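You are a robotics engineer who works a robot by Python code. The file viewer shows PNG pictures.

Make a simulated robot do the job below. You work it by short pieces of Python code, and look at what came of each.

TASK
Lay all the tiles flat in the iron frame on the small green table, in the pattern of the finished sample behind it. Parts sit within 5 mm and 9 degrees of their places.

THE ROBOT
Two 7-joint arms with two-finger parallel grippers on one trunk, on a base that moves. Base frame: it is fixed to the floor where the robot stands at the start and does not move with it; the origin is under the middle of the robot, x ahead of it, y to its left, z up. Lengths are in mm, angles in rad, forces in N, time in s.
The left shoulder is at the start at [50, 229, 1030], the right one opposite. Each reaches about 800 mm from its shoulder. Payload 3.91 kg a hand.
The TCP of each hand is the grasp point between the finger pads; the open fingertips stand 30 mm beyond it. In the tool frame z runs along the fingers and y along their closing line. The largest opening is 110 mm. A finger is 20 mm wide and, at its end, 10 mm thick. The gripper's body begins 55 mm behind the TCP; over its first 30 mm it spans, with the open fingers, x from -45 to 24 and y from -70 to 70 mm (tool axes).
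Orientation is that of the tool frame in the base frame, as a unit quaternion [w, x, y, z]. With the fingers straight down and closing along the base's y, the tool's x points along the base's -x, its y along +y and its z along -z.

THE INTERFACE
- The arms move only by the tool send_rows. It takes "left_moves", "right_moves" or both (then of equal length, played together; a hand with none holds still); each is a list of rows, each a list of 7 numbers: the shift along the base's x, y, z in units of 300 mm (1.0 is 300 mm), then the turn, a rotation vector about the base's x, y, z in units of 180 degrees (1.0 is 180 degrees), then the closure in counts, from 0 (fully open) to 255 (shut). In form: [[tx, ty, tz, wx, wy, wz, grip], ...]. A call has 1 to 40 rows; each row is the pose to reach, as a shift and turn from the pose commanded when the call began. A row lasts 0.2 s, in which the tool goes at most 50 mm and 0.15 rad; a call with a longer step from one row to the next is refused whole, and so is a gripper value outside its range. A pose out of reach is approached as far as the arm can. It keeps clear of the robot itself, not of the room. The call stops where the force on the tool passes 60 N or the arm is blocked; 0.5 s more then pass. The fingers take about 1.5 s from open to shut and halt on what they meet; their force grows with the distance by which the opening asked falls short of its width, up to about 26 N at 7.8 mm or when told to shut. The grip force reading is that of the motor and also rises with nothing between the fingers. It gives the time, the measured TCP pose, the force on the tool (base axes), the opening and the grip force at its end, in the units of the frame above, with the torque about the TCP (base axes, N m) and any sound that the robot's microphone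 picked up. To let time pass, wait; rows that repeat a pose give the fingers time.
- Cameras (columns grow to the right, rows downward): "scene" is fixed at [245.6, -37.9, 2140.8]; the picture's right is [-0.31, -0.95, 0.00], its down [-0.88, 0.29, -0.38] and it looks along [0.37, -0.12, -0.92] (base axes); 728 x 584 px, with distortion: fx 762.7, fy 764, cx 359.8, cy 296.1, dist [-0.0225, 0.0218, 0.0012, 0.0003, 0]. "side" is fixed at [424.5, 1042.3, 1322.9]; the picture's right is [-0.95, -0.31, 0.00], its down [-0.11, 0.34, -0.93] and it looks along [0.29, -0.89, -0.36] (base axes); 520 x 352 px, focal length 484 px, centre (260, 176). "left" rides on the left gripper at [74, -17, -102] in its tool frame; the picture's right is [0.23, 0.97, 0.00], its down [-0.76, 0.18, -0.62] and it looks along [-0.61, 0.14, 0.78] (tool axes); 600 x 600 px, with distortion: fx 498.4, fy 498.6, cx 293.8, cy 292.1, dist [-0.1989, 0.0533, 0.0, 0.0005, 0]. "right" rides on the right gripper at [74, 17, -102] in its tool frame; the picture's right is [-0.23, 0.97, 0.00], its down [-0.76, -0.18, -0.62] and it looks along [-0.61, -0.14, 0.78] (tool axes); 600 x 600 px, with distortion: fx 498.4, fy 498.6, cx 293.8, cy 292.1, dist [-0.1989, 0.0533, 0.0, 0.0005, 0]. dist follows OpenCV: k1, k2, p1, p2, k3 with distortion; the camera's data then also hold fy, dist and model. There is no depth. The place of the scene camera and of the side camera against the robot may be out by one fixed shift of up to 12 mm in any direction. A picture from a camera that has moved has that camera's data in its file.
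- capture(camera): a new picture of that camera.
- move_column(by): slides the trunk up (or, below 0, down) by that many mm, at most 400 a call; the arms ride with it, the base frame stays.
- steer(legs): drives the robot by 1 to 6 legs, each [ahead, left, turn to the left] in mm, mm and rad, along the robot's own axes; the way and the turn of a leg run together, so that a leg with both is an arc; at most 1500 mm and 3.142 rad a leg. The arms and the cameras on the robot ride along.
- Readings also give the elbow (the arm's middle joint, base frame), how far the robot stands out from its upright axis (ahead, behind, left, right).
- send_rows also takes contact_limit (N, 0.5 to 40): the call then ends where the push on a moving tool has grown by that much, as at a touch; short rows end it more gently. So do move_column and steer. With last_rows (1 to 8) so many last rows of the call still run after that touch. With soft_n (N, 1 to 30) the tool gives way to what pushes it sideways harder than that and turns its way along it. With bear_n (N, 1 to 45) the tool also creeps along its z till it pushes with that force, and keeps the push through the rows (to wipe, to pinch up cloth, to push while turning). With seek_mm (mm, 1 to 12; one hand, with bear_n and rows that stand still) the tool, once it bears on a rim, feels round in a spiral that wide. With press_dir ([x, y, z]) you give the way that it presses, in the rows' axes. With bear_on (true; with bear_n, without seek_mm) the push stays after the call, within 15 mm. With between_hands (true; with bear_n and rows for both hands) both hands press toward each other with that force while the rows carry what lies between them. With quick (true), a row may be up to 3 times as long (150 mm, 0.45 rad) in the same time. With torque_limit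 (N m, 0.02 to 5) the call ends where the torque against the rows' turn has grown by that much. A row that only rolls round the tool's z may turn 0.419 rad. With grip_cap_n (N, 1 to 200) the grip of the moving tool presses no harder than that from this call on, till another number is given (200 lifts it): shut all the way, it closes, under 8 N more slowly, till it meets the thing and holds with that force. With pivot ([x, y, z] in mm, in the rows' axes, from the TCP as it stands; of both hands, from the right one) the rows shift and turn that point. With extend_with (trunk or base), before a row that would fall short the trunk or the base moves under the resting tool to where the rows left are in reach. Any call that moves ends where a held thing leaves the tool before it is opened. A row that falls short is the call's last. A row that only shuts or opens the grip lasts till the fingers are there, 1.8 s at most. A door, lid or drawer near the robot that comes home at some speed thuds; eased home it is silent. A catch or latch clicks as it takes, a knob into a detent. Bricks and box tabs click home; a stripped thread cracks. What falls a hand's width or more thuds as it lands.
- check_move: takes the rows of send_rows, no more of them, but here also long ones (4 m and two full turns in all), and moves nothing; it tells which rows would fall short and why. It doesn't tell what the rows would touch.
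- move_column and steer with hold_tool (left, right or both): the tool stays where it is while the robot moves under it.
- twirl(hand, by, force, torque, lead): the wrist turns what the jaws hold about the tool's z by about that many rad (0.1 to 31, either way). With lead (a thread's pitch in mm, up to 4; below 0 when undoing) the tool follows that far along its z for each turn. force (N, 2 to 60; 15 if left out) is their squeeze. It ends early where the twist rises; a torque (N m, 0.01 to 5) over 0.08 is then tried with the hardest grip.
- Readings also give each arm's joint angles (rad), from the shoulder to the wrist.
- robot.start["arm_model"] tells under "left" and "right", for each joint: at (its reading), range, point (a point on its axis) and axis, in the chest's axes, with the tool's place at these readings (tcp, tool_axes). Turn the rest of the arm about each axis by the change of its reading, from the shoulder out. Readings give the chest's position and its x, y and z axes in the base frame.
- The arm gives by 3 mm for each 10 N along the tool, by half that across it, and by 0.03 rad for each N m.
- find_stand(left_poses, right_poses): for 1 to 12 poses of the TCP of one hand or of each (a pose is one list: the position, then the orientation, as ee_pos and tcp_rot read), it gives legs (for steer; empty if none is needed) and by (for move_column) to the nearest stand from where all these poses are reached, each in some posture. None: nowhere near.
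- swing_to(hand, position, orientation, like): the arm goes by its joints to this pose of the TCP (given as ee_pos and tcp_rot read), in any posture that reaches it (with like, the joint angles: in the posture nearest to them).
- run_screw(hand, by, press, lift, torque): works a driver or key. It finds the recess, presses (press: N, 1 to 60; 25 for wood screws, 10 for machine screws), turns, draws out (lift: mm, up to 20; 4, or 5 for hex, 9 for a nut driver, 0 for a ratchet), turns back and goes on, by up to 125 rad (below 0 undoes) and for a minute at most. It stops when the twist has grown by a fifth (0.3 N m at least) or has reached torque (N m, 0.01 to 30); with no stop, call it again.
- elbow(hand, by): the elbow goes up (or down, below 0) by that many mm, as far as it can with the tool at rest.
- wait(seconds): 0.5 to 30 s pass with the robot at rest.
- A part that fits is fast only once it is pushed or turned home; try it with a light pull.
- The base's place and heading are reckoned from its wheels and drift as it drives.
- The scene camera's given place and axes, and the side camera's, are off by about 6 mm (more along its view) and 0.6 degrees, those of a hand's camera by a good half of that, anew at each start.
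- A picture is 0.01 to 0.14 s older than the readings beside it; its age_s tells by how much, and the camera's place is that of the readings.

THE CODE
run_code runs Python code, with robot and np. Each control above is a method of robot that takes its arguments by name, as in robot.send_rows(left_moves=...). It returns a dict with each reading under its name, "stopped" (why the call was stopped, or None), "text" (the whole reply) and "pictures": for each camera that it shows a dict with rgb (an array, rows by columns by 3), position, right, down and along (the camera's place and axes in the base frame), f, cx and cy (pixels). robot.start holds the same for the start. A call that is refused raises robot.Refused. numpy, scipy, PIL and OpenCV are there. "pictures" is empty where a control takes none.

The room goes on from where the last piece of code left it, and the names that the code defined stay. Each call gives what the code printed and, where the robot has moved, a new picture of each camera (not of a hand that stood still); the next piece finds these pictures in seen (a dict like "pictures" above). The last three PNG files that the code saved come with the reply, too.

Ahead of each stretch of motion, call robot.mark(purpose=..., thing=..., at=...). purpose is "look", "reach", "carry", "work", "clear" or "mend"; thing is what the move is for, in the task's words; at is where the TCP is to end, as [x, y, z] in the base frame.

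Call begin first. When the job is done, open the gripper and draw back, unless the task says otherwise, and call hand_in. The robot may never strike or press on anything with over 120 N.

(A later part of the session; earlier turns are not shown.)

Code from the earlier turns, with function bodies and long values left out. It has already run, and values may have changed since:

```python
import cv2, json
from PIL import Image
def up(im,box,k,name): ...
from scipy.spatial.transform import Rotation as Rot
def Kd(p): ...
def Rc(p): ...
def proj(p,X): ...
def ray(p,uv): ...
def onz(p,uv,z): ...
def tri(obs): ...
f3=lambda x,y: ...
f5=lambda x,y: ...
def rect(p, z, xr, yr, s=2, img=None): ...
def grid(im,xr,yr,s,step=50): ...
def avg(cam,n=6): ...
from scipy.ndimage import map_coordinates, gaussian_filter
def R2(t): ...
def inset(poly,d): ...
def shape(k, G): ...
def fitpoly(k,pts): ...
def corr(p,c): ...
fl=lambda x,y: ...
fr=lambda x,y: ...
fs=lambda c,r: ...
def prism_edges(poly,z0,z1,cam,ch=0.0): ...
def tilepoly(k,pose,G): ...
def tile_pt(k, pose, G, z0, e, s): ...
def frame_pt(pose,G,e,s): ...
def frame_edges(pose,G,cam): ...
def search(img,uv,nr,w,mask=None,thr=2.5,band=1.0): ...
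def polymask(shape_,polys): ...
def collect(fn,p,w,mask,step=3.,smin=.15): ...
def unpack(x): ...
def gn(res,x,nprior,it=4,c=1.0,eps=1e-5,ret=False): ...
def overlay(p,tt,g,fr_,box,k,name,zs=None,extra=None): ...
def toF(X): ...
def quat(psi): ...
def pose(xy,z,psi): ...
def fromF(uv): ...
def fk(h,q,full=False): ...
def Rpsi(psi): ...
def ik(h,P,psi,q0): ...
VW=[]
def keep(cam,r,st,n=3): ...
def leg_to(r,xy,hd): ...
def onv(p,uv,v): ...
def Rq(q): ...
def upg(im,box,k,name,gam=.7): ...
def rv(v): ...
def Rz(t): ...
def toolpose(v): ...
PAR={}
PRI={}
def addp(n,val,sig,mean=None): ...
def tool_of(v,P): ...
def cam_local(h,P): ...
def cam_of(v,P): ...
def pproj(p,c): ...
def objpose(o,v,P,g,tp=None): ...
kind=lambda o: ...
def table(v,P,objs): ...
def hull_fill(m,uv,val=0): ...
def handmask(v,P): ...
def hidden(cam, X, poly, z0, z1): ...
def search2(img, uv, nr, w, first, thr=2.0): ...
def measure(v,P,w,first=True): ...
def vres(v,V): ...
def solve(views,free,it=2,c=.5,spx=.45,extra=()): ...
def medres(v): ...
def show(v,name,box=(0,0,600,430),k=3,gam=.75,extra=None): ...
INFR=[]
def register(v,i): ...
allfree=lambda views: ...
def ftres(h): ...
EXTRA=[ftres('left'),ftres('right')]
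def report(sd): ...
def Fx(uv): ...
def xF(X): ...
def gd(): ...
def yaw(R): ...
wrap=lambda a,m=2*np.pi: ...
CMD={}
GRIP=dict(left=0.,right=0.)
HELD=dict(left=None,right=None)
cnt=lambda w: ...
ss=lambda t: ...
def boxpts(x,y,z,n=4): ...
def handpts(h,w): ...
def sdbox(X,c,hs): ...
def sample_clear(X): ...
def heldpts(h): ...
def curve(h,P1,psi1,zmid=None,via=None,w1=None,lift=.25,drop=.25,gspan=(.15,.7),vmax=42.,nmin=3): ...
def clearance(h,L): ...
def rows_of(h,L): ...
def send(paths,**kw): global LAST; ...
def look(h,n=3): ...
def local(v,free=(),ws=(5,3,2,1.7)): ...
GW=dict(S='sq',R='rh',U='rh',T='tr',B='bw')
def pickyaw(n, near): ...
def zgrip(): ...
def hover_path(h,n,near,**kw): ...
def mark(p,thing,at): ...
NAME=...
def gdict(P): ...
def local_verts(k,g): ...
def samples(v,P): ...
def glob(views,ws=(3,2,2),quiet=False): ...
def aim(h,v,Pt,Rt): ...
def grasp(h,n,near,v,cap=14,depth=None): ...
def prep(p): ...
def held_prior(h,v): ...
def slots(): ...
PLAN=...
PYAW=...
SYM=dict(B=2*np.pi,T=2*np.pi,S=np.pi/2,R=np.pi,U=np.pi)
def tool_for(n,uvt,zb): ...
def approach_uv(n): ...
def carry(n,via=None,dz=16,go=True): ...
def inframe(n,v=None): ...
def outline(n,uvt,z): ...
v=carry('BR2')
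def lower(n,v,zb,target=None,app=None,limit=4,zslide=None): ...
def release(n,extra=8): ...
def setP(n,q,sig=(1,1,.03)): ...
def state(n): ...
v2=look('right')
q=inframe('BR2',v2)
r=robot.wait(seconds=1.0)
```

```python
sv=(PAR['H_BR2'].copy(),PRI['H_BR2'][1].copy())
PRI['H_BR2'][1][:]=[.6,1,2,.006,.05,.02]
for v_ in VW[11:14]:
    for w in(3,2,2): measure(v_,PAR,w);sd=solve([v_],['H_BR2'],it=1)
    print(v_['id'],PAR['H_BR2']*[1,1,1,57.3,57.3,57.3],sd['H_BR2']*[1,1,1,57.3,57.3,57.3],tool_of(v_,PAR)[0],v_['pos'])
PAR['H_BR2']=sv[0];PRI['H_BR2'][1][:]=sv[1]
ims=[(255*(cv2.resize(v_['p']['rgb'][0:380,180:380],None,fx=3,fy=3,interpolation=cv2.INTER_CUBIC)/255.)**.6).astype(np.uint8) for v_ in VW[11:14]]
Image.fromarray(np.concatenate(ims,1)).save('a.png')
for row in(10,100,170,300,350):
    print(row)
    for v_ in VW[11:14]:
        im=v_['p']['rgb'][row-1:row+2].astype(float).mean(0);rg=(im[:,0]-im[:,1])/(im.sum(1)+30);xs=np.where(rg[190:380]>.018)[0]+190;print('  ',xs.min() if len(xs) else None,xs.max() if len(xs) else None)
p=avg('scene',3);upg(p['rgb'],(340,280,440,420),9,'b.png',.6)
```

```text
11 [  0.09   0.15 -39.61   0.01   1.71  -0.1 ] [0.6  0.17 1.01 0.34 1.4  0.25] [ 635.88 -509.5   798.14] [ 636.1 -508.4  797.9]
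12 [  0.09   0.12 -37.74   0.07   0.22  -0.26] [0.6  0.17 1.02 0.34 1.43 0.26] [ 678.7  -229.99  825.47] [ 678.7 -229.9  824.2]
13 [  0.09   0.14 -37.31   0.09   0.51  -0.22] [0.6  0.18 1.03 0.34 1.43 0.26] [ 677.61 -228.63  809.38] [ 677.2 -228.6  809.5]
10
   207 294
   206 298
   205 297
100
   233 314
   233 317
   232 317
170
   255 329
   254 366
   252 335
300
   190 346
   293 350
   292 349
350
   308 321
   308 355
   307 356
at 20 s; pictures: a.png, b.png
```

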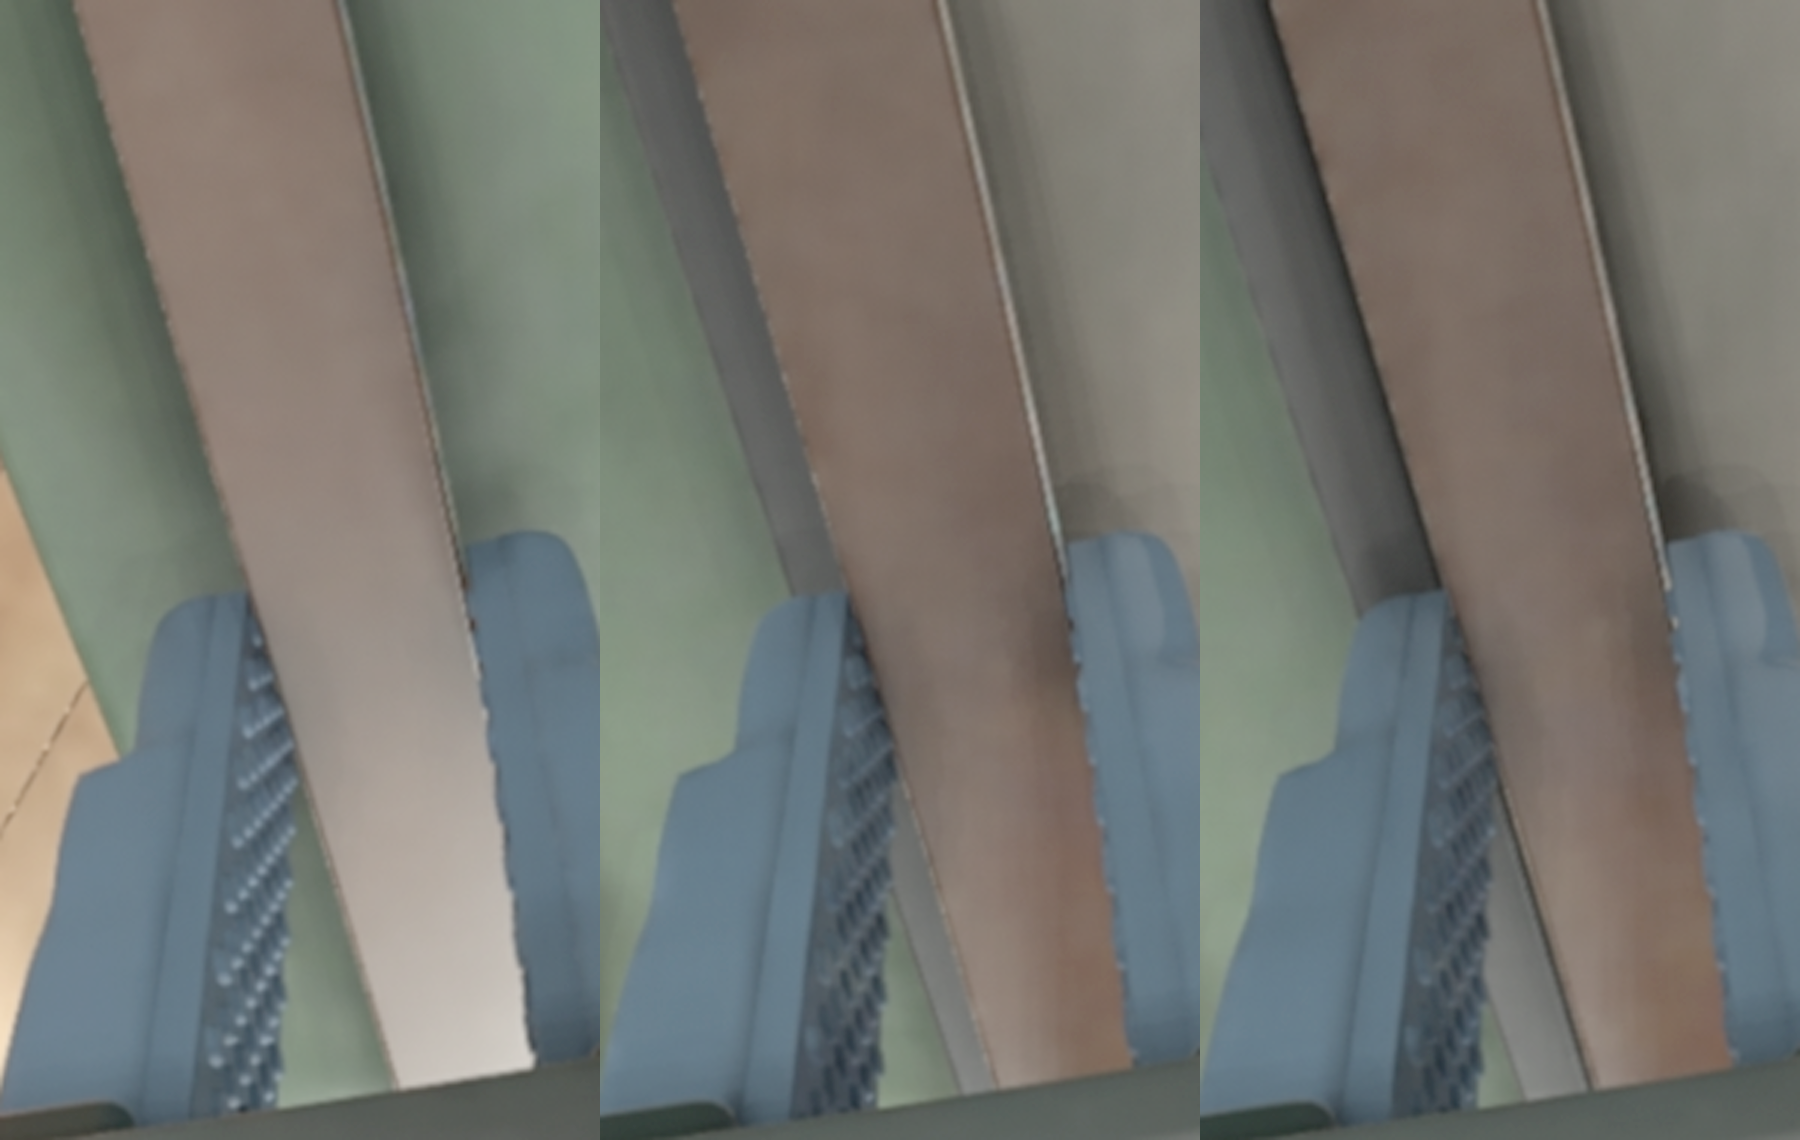

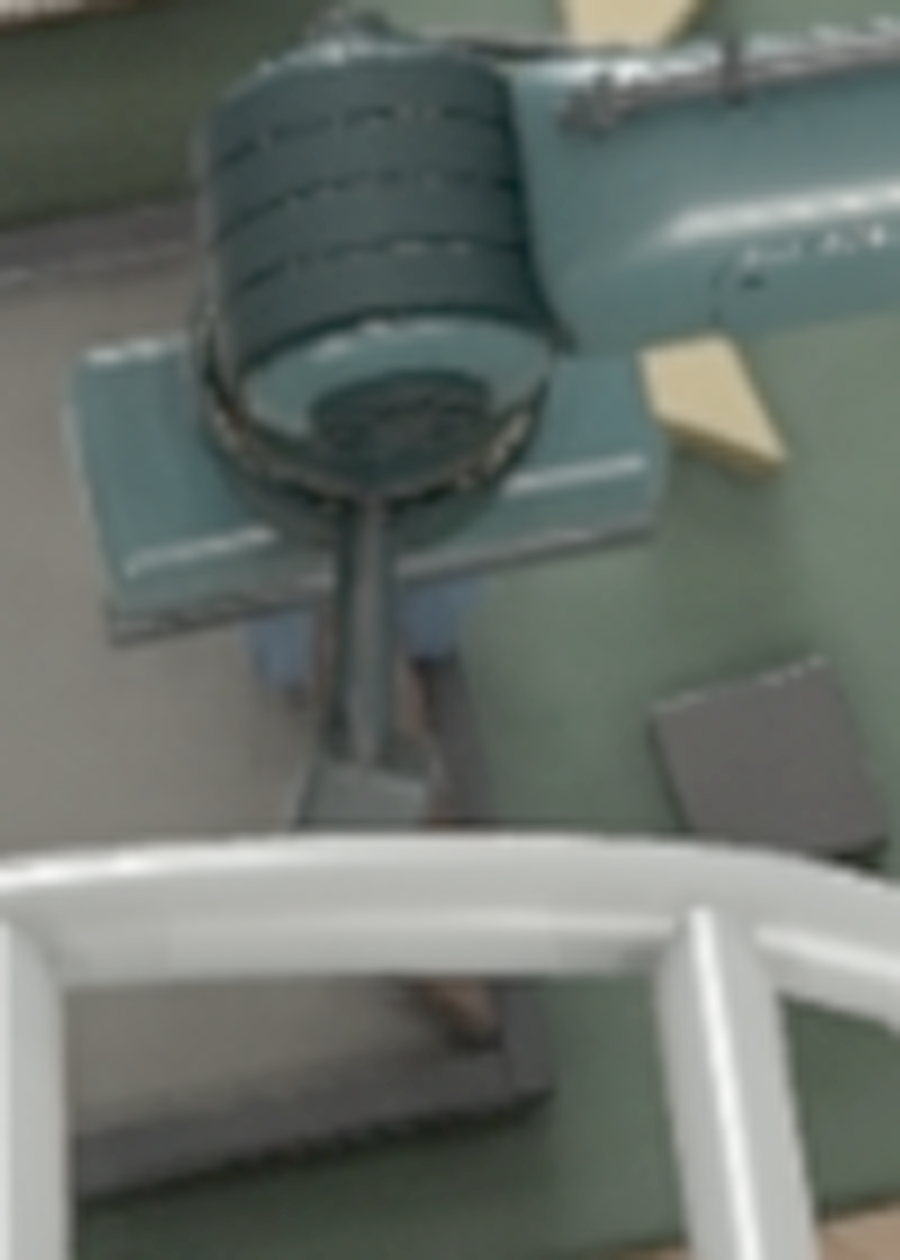

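```python
P0=CMD['right'][0].copy();out=np.r_[R2(PAR['F'][2])@[0,-1.4],0]
L=[(P0+out*min(1,(i+1)/3)+[0,0,-.65*(i+1)],np.zeros(3),255.) for i in range(7)];L+=[L[-1]]*2
mark('carry',NAME['B'],L[-1][0]);r=send({'right':L},contact_limit=3)
v3=look('right');local(v3,['H_BR2'],ws=(3,2));q=inframe('BR2',v3);print(q*[1,1,57.3,1]);print(r['text'])
```

```text
right rows 9 t 21.6 pos [676.5, -229.3, 809.4] err [0. 0. 0.] [ 4. -5. -3.] w 20.7 gf 11.7 F [0.3, -0.2, 0.6] stop stopped in row 4 (right hand): the force on the tool changed by as much as was asked; the commanded pose now lies on the row's line, as far along as the tool got
clock: 21.6
left_ee_pos: [911.7, 171.5, 827.2]
left_tcp_rot: [0.001, 0.047, 0.999, -0.002]
left_ft_force: [-0.3, 0.1, 0.3]
left_wrist_torque: [-0.01, 0.0, 0.01]
left_gripper_width: 37.1
left_finger_force: 0.1
left_joint angles: [1.531, 0.81, -1.534, 1.22, 1.545, -1.566, 0.422]
left_elbow: [641.7, 305.4, 1018.6]
right_ee_pos: [676.5, -229.3, 809.4]
right_tcp_rot: [0.002, 0.054, 0.999, -0.004]
right_ft_force: [0.3, -0.2, 0.6]
right_wrist_torque: [0.03, -0.02, 0.03]
right_gripper_width: 20.7
right_finger_force: 11.7
right_joint angles: [1.602, 0.571, -1.696, 2.049, 1.539, -1.471, 1.48]
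right_elbow: [597.9, -516.0, 1034.3]
right joints allow a turn about the tool's z of: [1.396, -4.363]
trunk travel left (down, up): [-247.0, 256.0]
robot x, y, heading: [314.5, -108.8, -0.101]
stands out: [607.0, 295.0, 499.0, 440.0]
chest position: [317.6, -104.0, 1027.0]
chest axes: [[0.9944, -0.1055, 0.0], [0.1055, 0.9944, 0.0], [0.0, 0.0, 1.0]]
stopped in row 4 (right hand): the force on the tool changed by as much as was asked; the commanded pose now lies on the row's line, as far along as the tool got
view 14 res 0.45 tool-cmd [ 0.26 -0.08 -0.01] [ 1.4 -4.6 -3.6] noise [ 0.43  0.1   0.05 -0.19  0.03 -0.98] sd [0.1  0.12 0.19]
[ -0.8  -82.75   0.14   3.57]
clock: 21.6
left_ee_pos: [911.7, 171.5, 827.2]
left_tcp_rot: [0.001, 0.047, 0.999, -0.002]
left_ft_force: [-0.3, 0.1, 0.3]
left_wrist_torque: [-0.01, 0.0, 0.01]
left_gripper_width: 37.1
left_finger_force: 0.1
left_joint angles: [1.531, 0.81, -1.534, 1.22, 1.545, -1.566, 0.422]
left_elbow: [641.7, 305.4, 1018.6]
right_ee_pos: [676.5, -229.3, 809.4]
right_tcp_rot: [0.002, 0.054, 0.999, -0.004]
right_ft_force: [0.3, -0.2, 0.6]
right_wrist_torque: [0.03, -0.02, 0.03]
right_gripper_width: 20.7
right_finger_force: 11.7
right_joint angles: [1.602, 0.571, -1.696, 2.049, 1.539, -1.471, 1.48]
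right_elbow: [597.9, -516.0, 1034.3]
right joints allow a turn about the tool's z of: [1.396, -4.363]
trunk travel left (down, up): [-247.0, 256.0]
robot x, y, heading: [314.5, -108.8, -0.101]
stands out: [607.0, 295.0, 499.0, 440.0]
chest position: [317.6, -104.0, 1027.0]
chest axes: [[0.9944, -0.1055, 0.0], [0.1055, 0.9944, 0.0], [0.0, 0.0, 1.0]]
stopped in row 4 (right hand): the force on the tool changed by as much as was asked; the commanded pose now lies on the row's line, as far along as the tool got
at 22 s; pictures: scene, side
```

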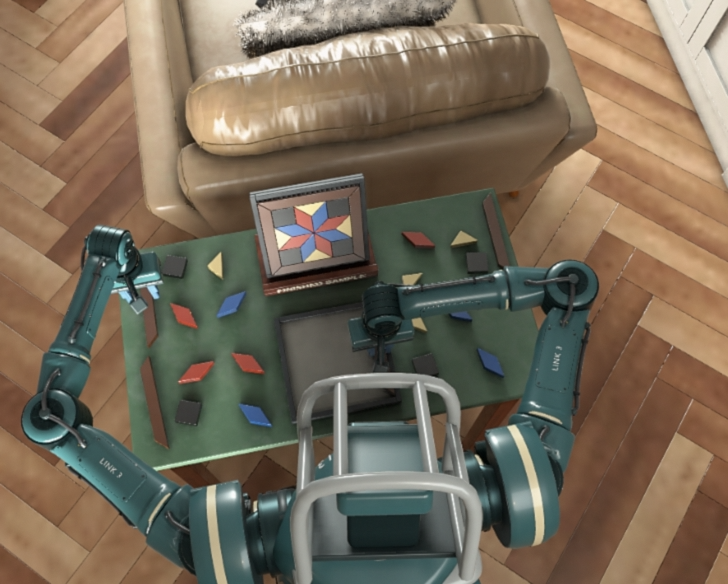

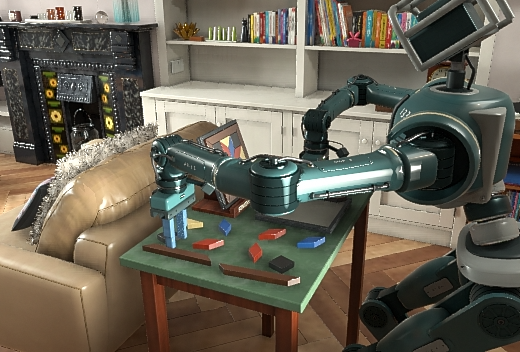

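```python
print([tool_of(v_,PAR)[0][2].round(2) for v_ in VW[11:]],[v_['P'][2].round(2) for v_ in VW[11:]])
svG=PAR['G'].copy();svF=PAR['F'].copy()
PAR['G'][9:]=[17.5,11.5];PRI['G'][0][7:]=[208,188,17.5,11.6];PRI['G'][1][7:]=[2,2,3,.4];PAR['G'][7:9]=[207.8,187.6]
sd=glob(VW,ws=(3,3,2,2,2));print(inframe('BR2',v3)*[1,1,57.3,1])
show(VW[5],'a.png',(0,0,400,220),4,.55);show(VW[1],'b.png',(245,178,360,240),14,.6);show(VW[4],'c.png',(460,260,560,345),12,.6)
```

```text
[np.float64(798.14), np.float64(825.47), np.float64(809.38), np.float64(809.39)] [np.float64(798.19), np.float64(824.95), np.float64(809.24), np.float64(809.34)]
[0.19, 0.15, 0.22, 0.19, 0.16, 0.21, 0.18, 0.2, 0.22, 0.38, 0.26, 0.11, 0.26, 0.28, 0.25]
{'sq': 41.19, 'rh': 28.9, 'tr': 28.75, 'bl': 185.15, 'bw': 20.8, 't': 13.99, 'zt': 757.18, 'fo': 208.77, 'fi': 188.6, 'fh': 17.59, 'ff': 11.32} [0.03 0.03 0.04 0.23 0.02 0.03 0.37 0.27 0.32 0.38 0.31]
F [ 686.21 -147.45   -6.44] [0.36 0.25 0.  ]
st0 [-2.25  0.46  0.07] [0.56 0.88 0.  ]
st1 [-0.16 -0.26  0.04] [0.48 0.6  0.  ]
scene [ -1.34  -3.8  -13.26   0.27   0.5   -0.43] [3.75 3.91 1.11 0.15 0.14 0.06]
side [ 0.32 -6.9  -1.73  0.06  0.    0.48] [2.88 2.15 3.05 0.08 0.13 0.07]
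left [-2.73 -1.72  4.78 -0.03  0.05  0.09] [0.28 0.26 0.39 0.07 0.07 0.06]
right [-2.45  1.61 -2.03  0.28 -0.14 -0.14] [0.26 0.25 0.37 0.06 0.07 0.06]
[array([-0.5, -1.2, -0.4,  2.7,  1. , -1. , -0.4,  0.7]), array([-1. ,  0.2, -0. ,  1.6,  0.7, -1.1,  0.8, -0.4])]
[  0.34 -82.68   0.06   1.64]
at 22 s; pictures: a.png, b.png, c.png
```

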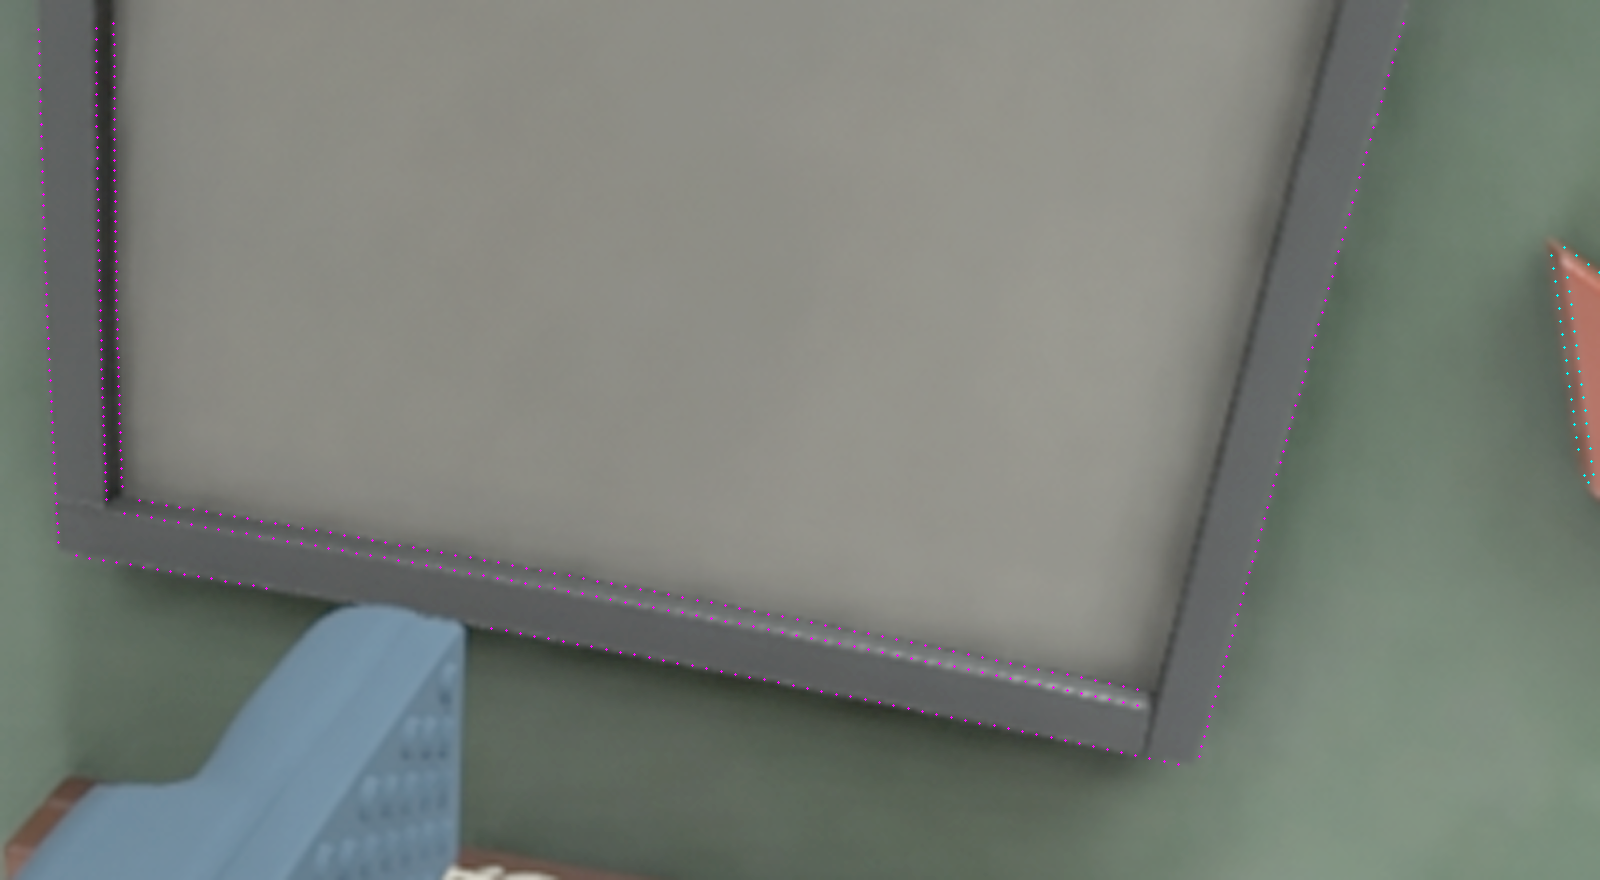

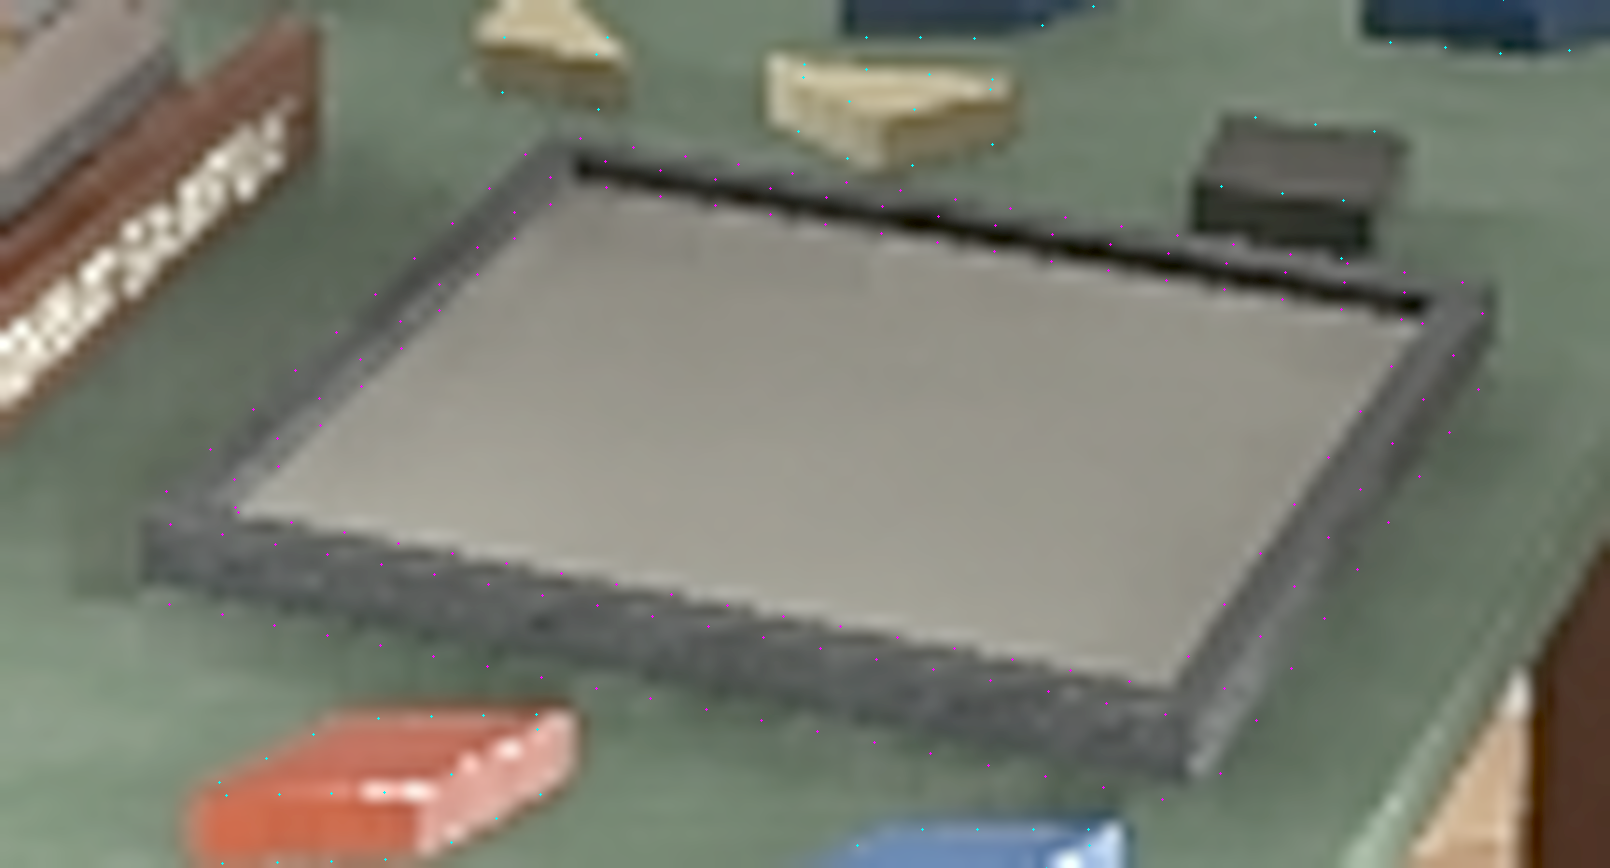

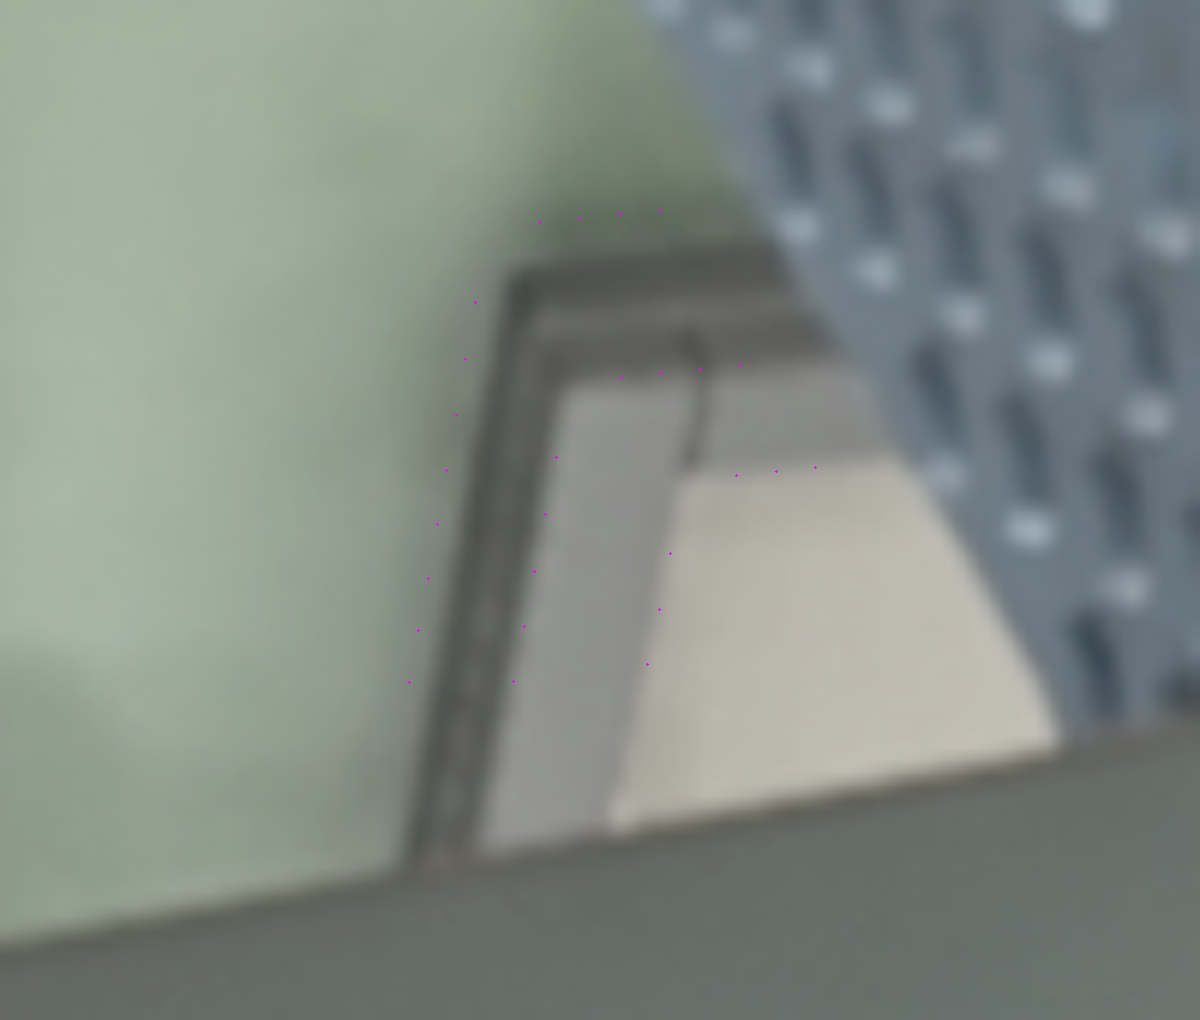

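```python
_lv0=local_verts
def local_verts(k,g):
    V=_lv0(k,g)
    if k=='F': V=V.copy();V[:4,2]=g['fh']-13.3
    return V
def touch(v,n,where,s=.25):
    def fn(P):
        g=gdict(P);t,R=objpose('H_'+n,v,P,g);return np.array([(t[2]-g['zt']-(g['ff'] if where=='floor' else 0))/s])
    return fn,['G','v%d'%v['id'],'H_'+n]
PRI['H_BR2'][1][2]=2;PRI['G'][1][10]=1.5
EXTRA+=[touch(VW[11],'BR2','table',.15),touch(VW[13],'BR2','floor'),touch(VW[14],'BR2','floor')]
sd=glob(VW,ws=(2,2,2));print(inframe('BR2',v3)*[1,1,57.3,1],slots()['Bright'],PAR['H_BR2'])
show(v3,'a.png',(100,0,400,380),4,.6)
```

```text
[0.19, 0.15, 0.19, 0.2, 0.14, 0.23, 0.19, 0.19, 0.22, 0.39, 0.25, 0.24, 0.33, 0.33, 0.31]
{'sq': 41.18, 'rh': 28.9, 'tr': 28.75, 'bl': 185.1, 'bw': 20.81, 't': 13.99, 'zt': 757.95, 'fo': 208.66, 'fi': 188.47, 'fh': 17.62, 'ff': 11.66} [0.03 0.03 0.04 0.23 0.02 0.03 0.4  0.25 0.3  0.34 0.31]
F [ 685.93 -147.43   -6.43] [0.37 0.25 0.  ]
st0 [-2.17  0.6   0.06] [0.56 0.87 0.  ]
st1 [-0.18 -0.22  0.04] [0.47 0.6  0.  ]
scene [ -1.28  -3.9  -13.33   0.27   0.5   -0.43] [3.74 3.9  1.11 0.15 0.14 0.06]
side [ 0.59 -7.57 -1.43  0.06  0.01  0.48] [2.88 2.14 3.03 0.08 0.13 0.07]
left [-2.68 -1.64  4.28 -0.04  0.03  0.09] [0.28 0.26 0.4  0.07 0.07 0.06]
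right [-2.44  1.75 -2.71  0.27 -0.15 -0.13] [0.26 0.26 0.42 0.06 0.07 0.06]
[array([ 0.1, -1.1,  0.2,  2.6,  0.4, -1.1, -0.9,  0.4]), array([-0.3, -0.1,  0.5,  1.2, -0.2, -1. ,  0. , -0.6])]
[  0.64 -82.78   0.01   0.06] [ -0.   -83.48   6.28] [  0.09   0.11 -39.61   0.02  -0.    -0.  ]
at 22 s; pictures: a.png
```

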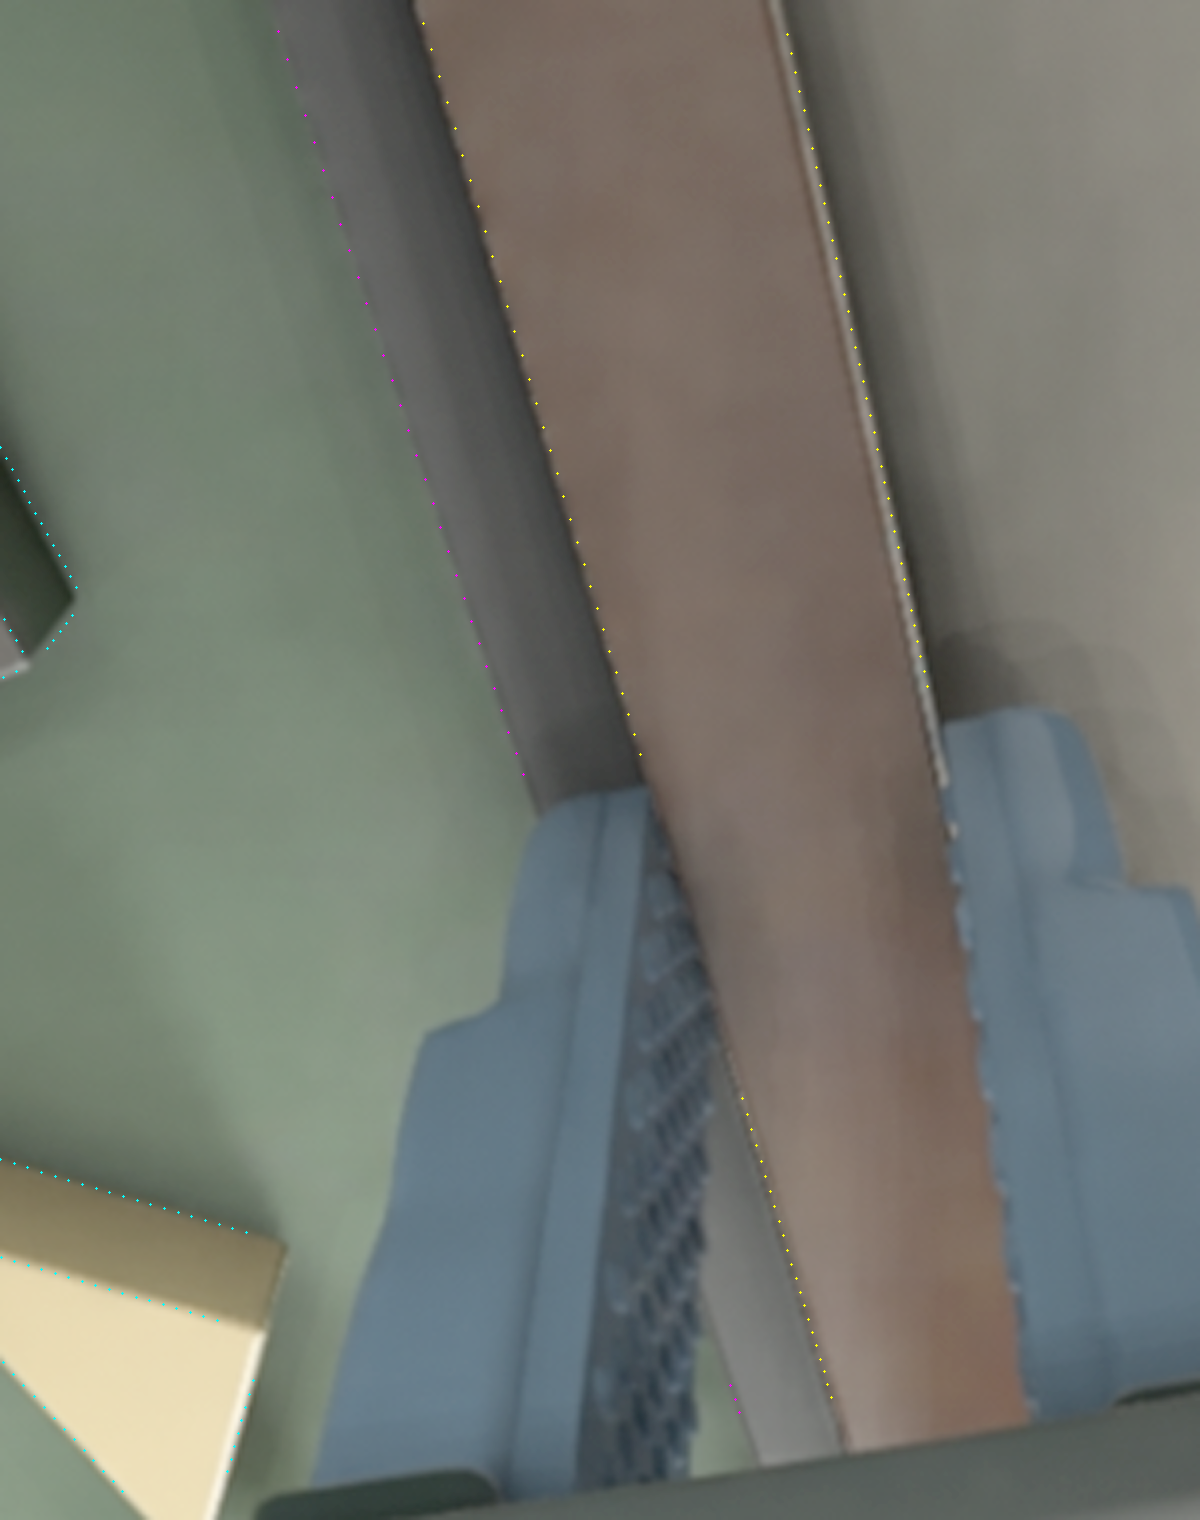

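```python
def let_go(n,shift=(0,0),extra=8):
    h=PLAN[n][0];w=gd()[GW[n[0]]]+extra;P=CMD[h][0]+np.r_[R2(PAR['F'][2])@np.array(shift,float),0];L=[]
    if np.any(shift): L=[(P,np.zeros(3),GRIP[h])]*2
    mark('clear',NAME[n[0]],P);r=send({h:L+[(P,np.zeros(3),cnt(w))]});HELD[h]=None;INFR.append(n);return r
def next_hover(n,via=None,dz=14,go=True,hov=None):
    h=PLAN[n][0];g=gd();zm=g['zt']+g['ff']+g['t']+30+dz+8
    L=hover_path(h,n,PLAN[n][2],zmid=zm,via=None if via is None else Fx(via),lift=.25,drop=.3,gspan=(.3,.8),nmin=8);c=clearance(h,L);print('clear',c,len(L))
    ck=robot.check_move(**{h+'_moves':rows_of(h,L)})['text']
    if not go or c[0]<12 or c[1]<25 or 'every row is in reach' not in ck: print('NOT MOVED',ck);return None
    mark('reach',NAME[n[0]],L[-1][0]);send({h:L});v=look(h);local(v,ws=(6,4,2));return v
q=inframe('BR2',v3);let_go('BR2',(0,-.9));q[1]-=.8;setP('BR2',q,(.5,1,.01))
v=look('right');local(v,['P_BR2'],ws=(3,2));print(state('BR2'))
vR=next_hover('BR1')
show(v,'a.png',k=2)
```

```text
right rows 3 t 22.4 pos [676.9, -232.0, 810.0] err [ 0.5  -1.81  0.6 ] [ 6. -5. -5.] w 29.0 gf 0.0 F [-0.4, -0.6, -0.5] stop None
view 15 res 0.36 tool-cmd [ 1.18 -1.54 -0.09] [ 4.6 -6.2 -4. ] noise [ 0.52  0.68 -0.76  0.45  0.19 -0.01] sd [0.1  0.11 0.19]
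BR2 [  0.6 -83.5] off [ 0.6 -0.1] 0.2 deg
clear (84, 306) 17
right rows 17 t 26.3 pos [849.1, -540.1, 828.4] err [ 0.81 -1.68  1.46] [ 6. -4. -5.] w 36.8 gf 0.1 F [0.0, -0.3, -1.4] stop None
view 16 res 0.37 tool-cmd [ 0.53 -1.37  0.91] [ 4.7 -5.4 -4.1] noise [-0.26  0.03 -0.58 -0.37  0.18  0.58] sd [0.12 0.09 0.18]
at 26 s; pictures: scene, right, side, a.png
```

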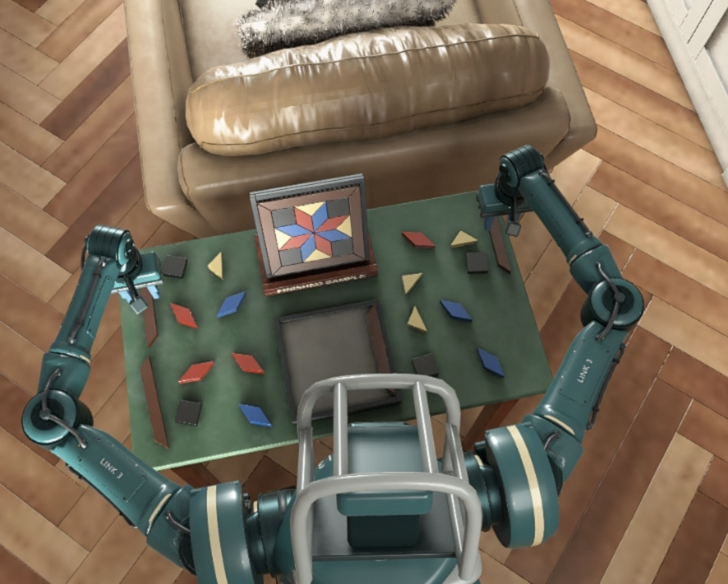

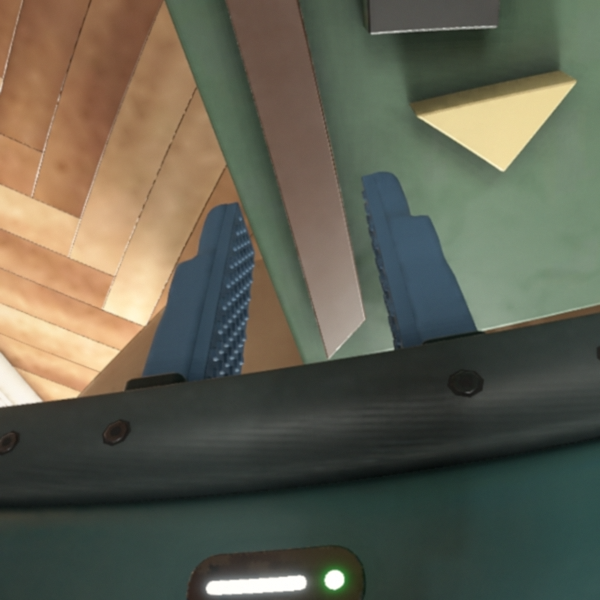

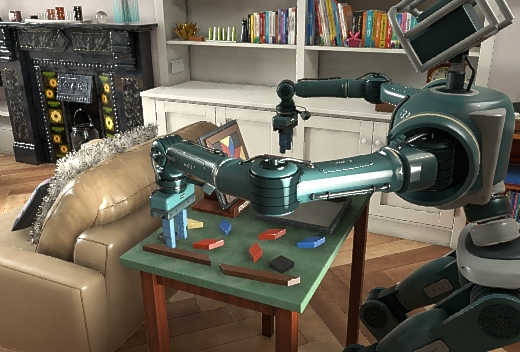

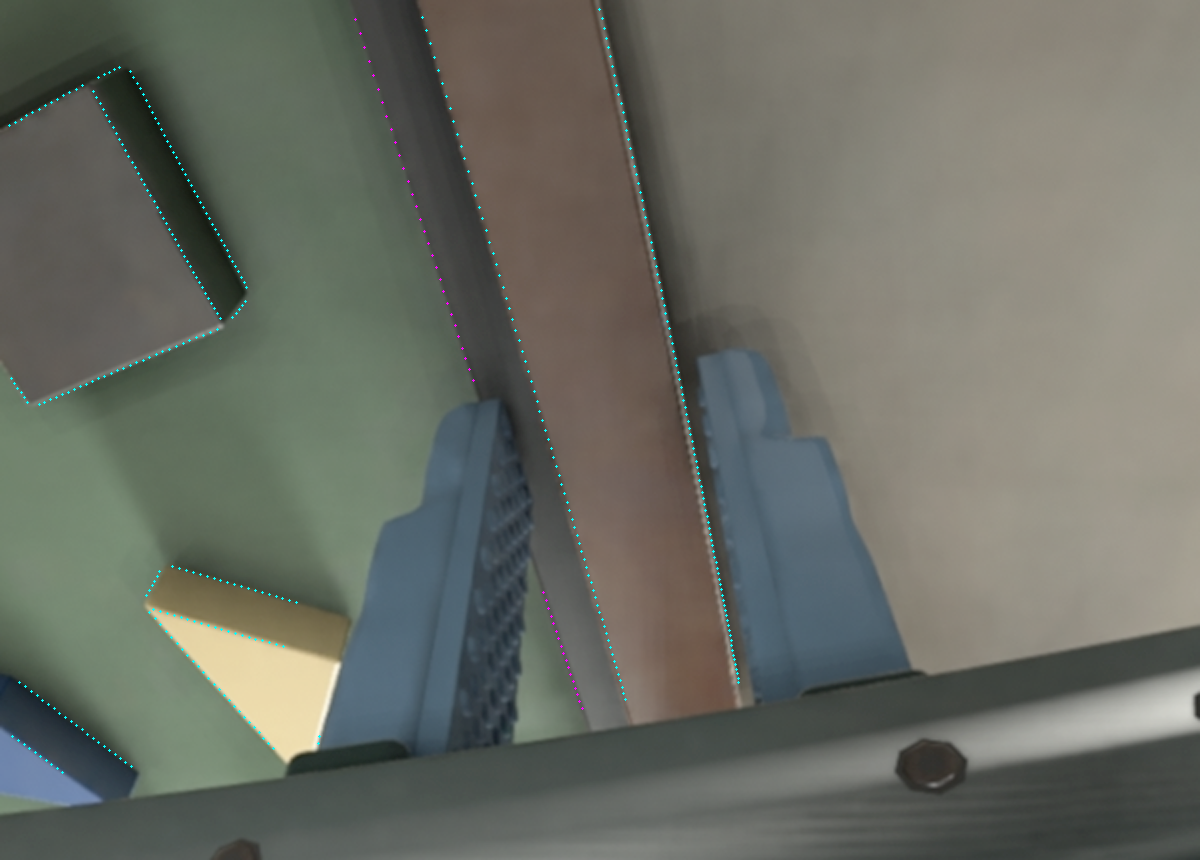

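```python
def rebase(h,v): t,R=tool_of(v,PAR);CMD[h]=[t.copy(),R.copy()]
def pick(n,cap=14,depth=None):
    h=PLAN[n][0];v=look(h);local(v,ws=(5,3));solve([v],['v%d'%v['id']]);rebase(h,v)
    # the tile's own place, from this close view
    o='T_'+n;PRI[o]=(PAR[o].copy(),np.array([.6,.6,.01]));local(v,[o],ws=(3,2));rebase(h,v)
    r=grasp(h,n,PLAN[n][2],v,cap,depth);w=r[h+'_gripper_width']
    v=look(h);v['objs'].remove('H_'+n);local(v,ws=(4,2));held_prior(h,v);v['objs'].append('H_'+n)
    ex=touch(v,n,'table',.2);EXTRA.append(ex);PRI['H_'+n][1][2]=1.
    for w_ in(5,3,2): measure(v,PAR,w_);solve([v],['v%d'%v['id'],'H_'+n],it=1,c=max(.45,w_/4),extra=[ex])
    print('held',n,PAR['H_'+n]*[1,1,1,57.3,57.3,57.3],'prior',PRI['H_'+n][0][:3],'res',round(medres(v),2));rebase(h,v)
    return v,abs(w-gd()[GW[n[0]]])<2
def hover_fit(n,v):
    o='H_'+n;PRI[o]=(PAR[o].copy(),np.array([.4,.25,.25,.006,.006,.006]));local(v,[o],ws=(5,3,2,2));rebase(PLAN[n][0],v)
    print('held',PAR[o]*[1,1,1,57.3,57.3,57.3],'at',inframe(n,v)*[1,1,57.3,1],'want',approach_uv(n)*[1,1,57.3])
v1,ok=pick('BL1');show(v1,'a.png',k=2)
if ok:
    v=carry('BL1',via=(60,250))
    if v: hover_fit('BL1',v);show(v,'b.png')
```

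```text
view 17 res 0.28 tool-cmd [-0.16 -1.03  0.15] [-4.4 -1.3 -4.7] noise [-0.06  0.02 -0.11  0.24 -0.1  -0.66] sd [0.14 0.08 0.16]
view 17 res 0.29 tool-cmd [-0.2  -1.01  0.24] [-4.4 -1.1 -5. ] noise [-0.09  0.04 -0.02  0.23  0.09 -1.02] sd [0.16 0.11 0.23]
left rows 6 t 28.3 pos [912.7, 171.7, 796.4] err [ 1.17  0.39 -0.54] [-4. -2. -1.] w 20.8 gf 12.2 F [0.3, -0.9, -0.4] stop None
view 18 res 0.27 tool-cmd [ 0.41 -0.38  0.08] [-4.8 -1.2 -1.4] noise [-0.95 -1.18  0.44 -0.32  0.18 -0.99] sd [0.15 0.1  0.23]
held BL1 [  -0.5     0.55  -39.08    0.1     0.04 -180.1 ] prior [ -0.51   0.   -39.07] res 0.39
clear (58, 337) 16
left rows 16 t 31.9 pos [696.5, -64.4, 826.4] err [ 0.95  1.89 -1.27] [ 4. -2.  3.] w 20.7 gf 12.5 F [-0.6, 0.3, -0.7] stop None
view 19 res 0.29 tool-cmd [ 0.31  1.23 -0.69] [ 4.3 -2.3  2.3] noise [-0.49  0.03  0.78 -0.11 -0.1  -0.01] sd [0.14 0.11 0.13]
held [  -0.5     0.73  -39.16    0.26   -0.08 -180.18] at [  0.21  83.86 180.07  18.22] want [  0.    82.18 180.01]
at 32 s; pictures: scene, left, side, a.png, b.png
```

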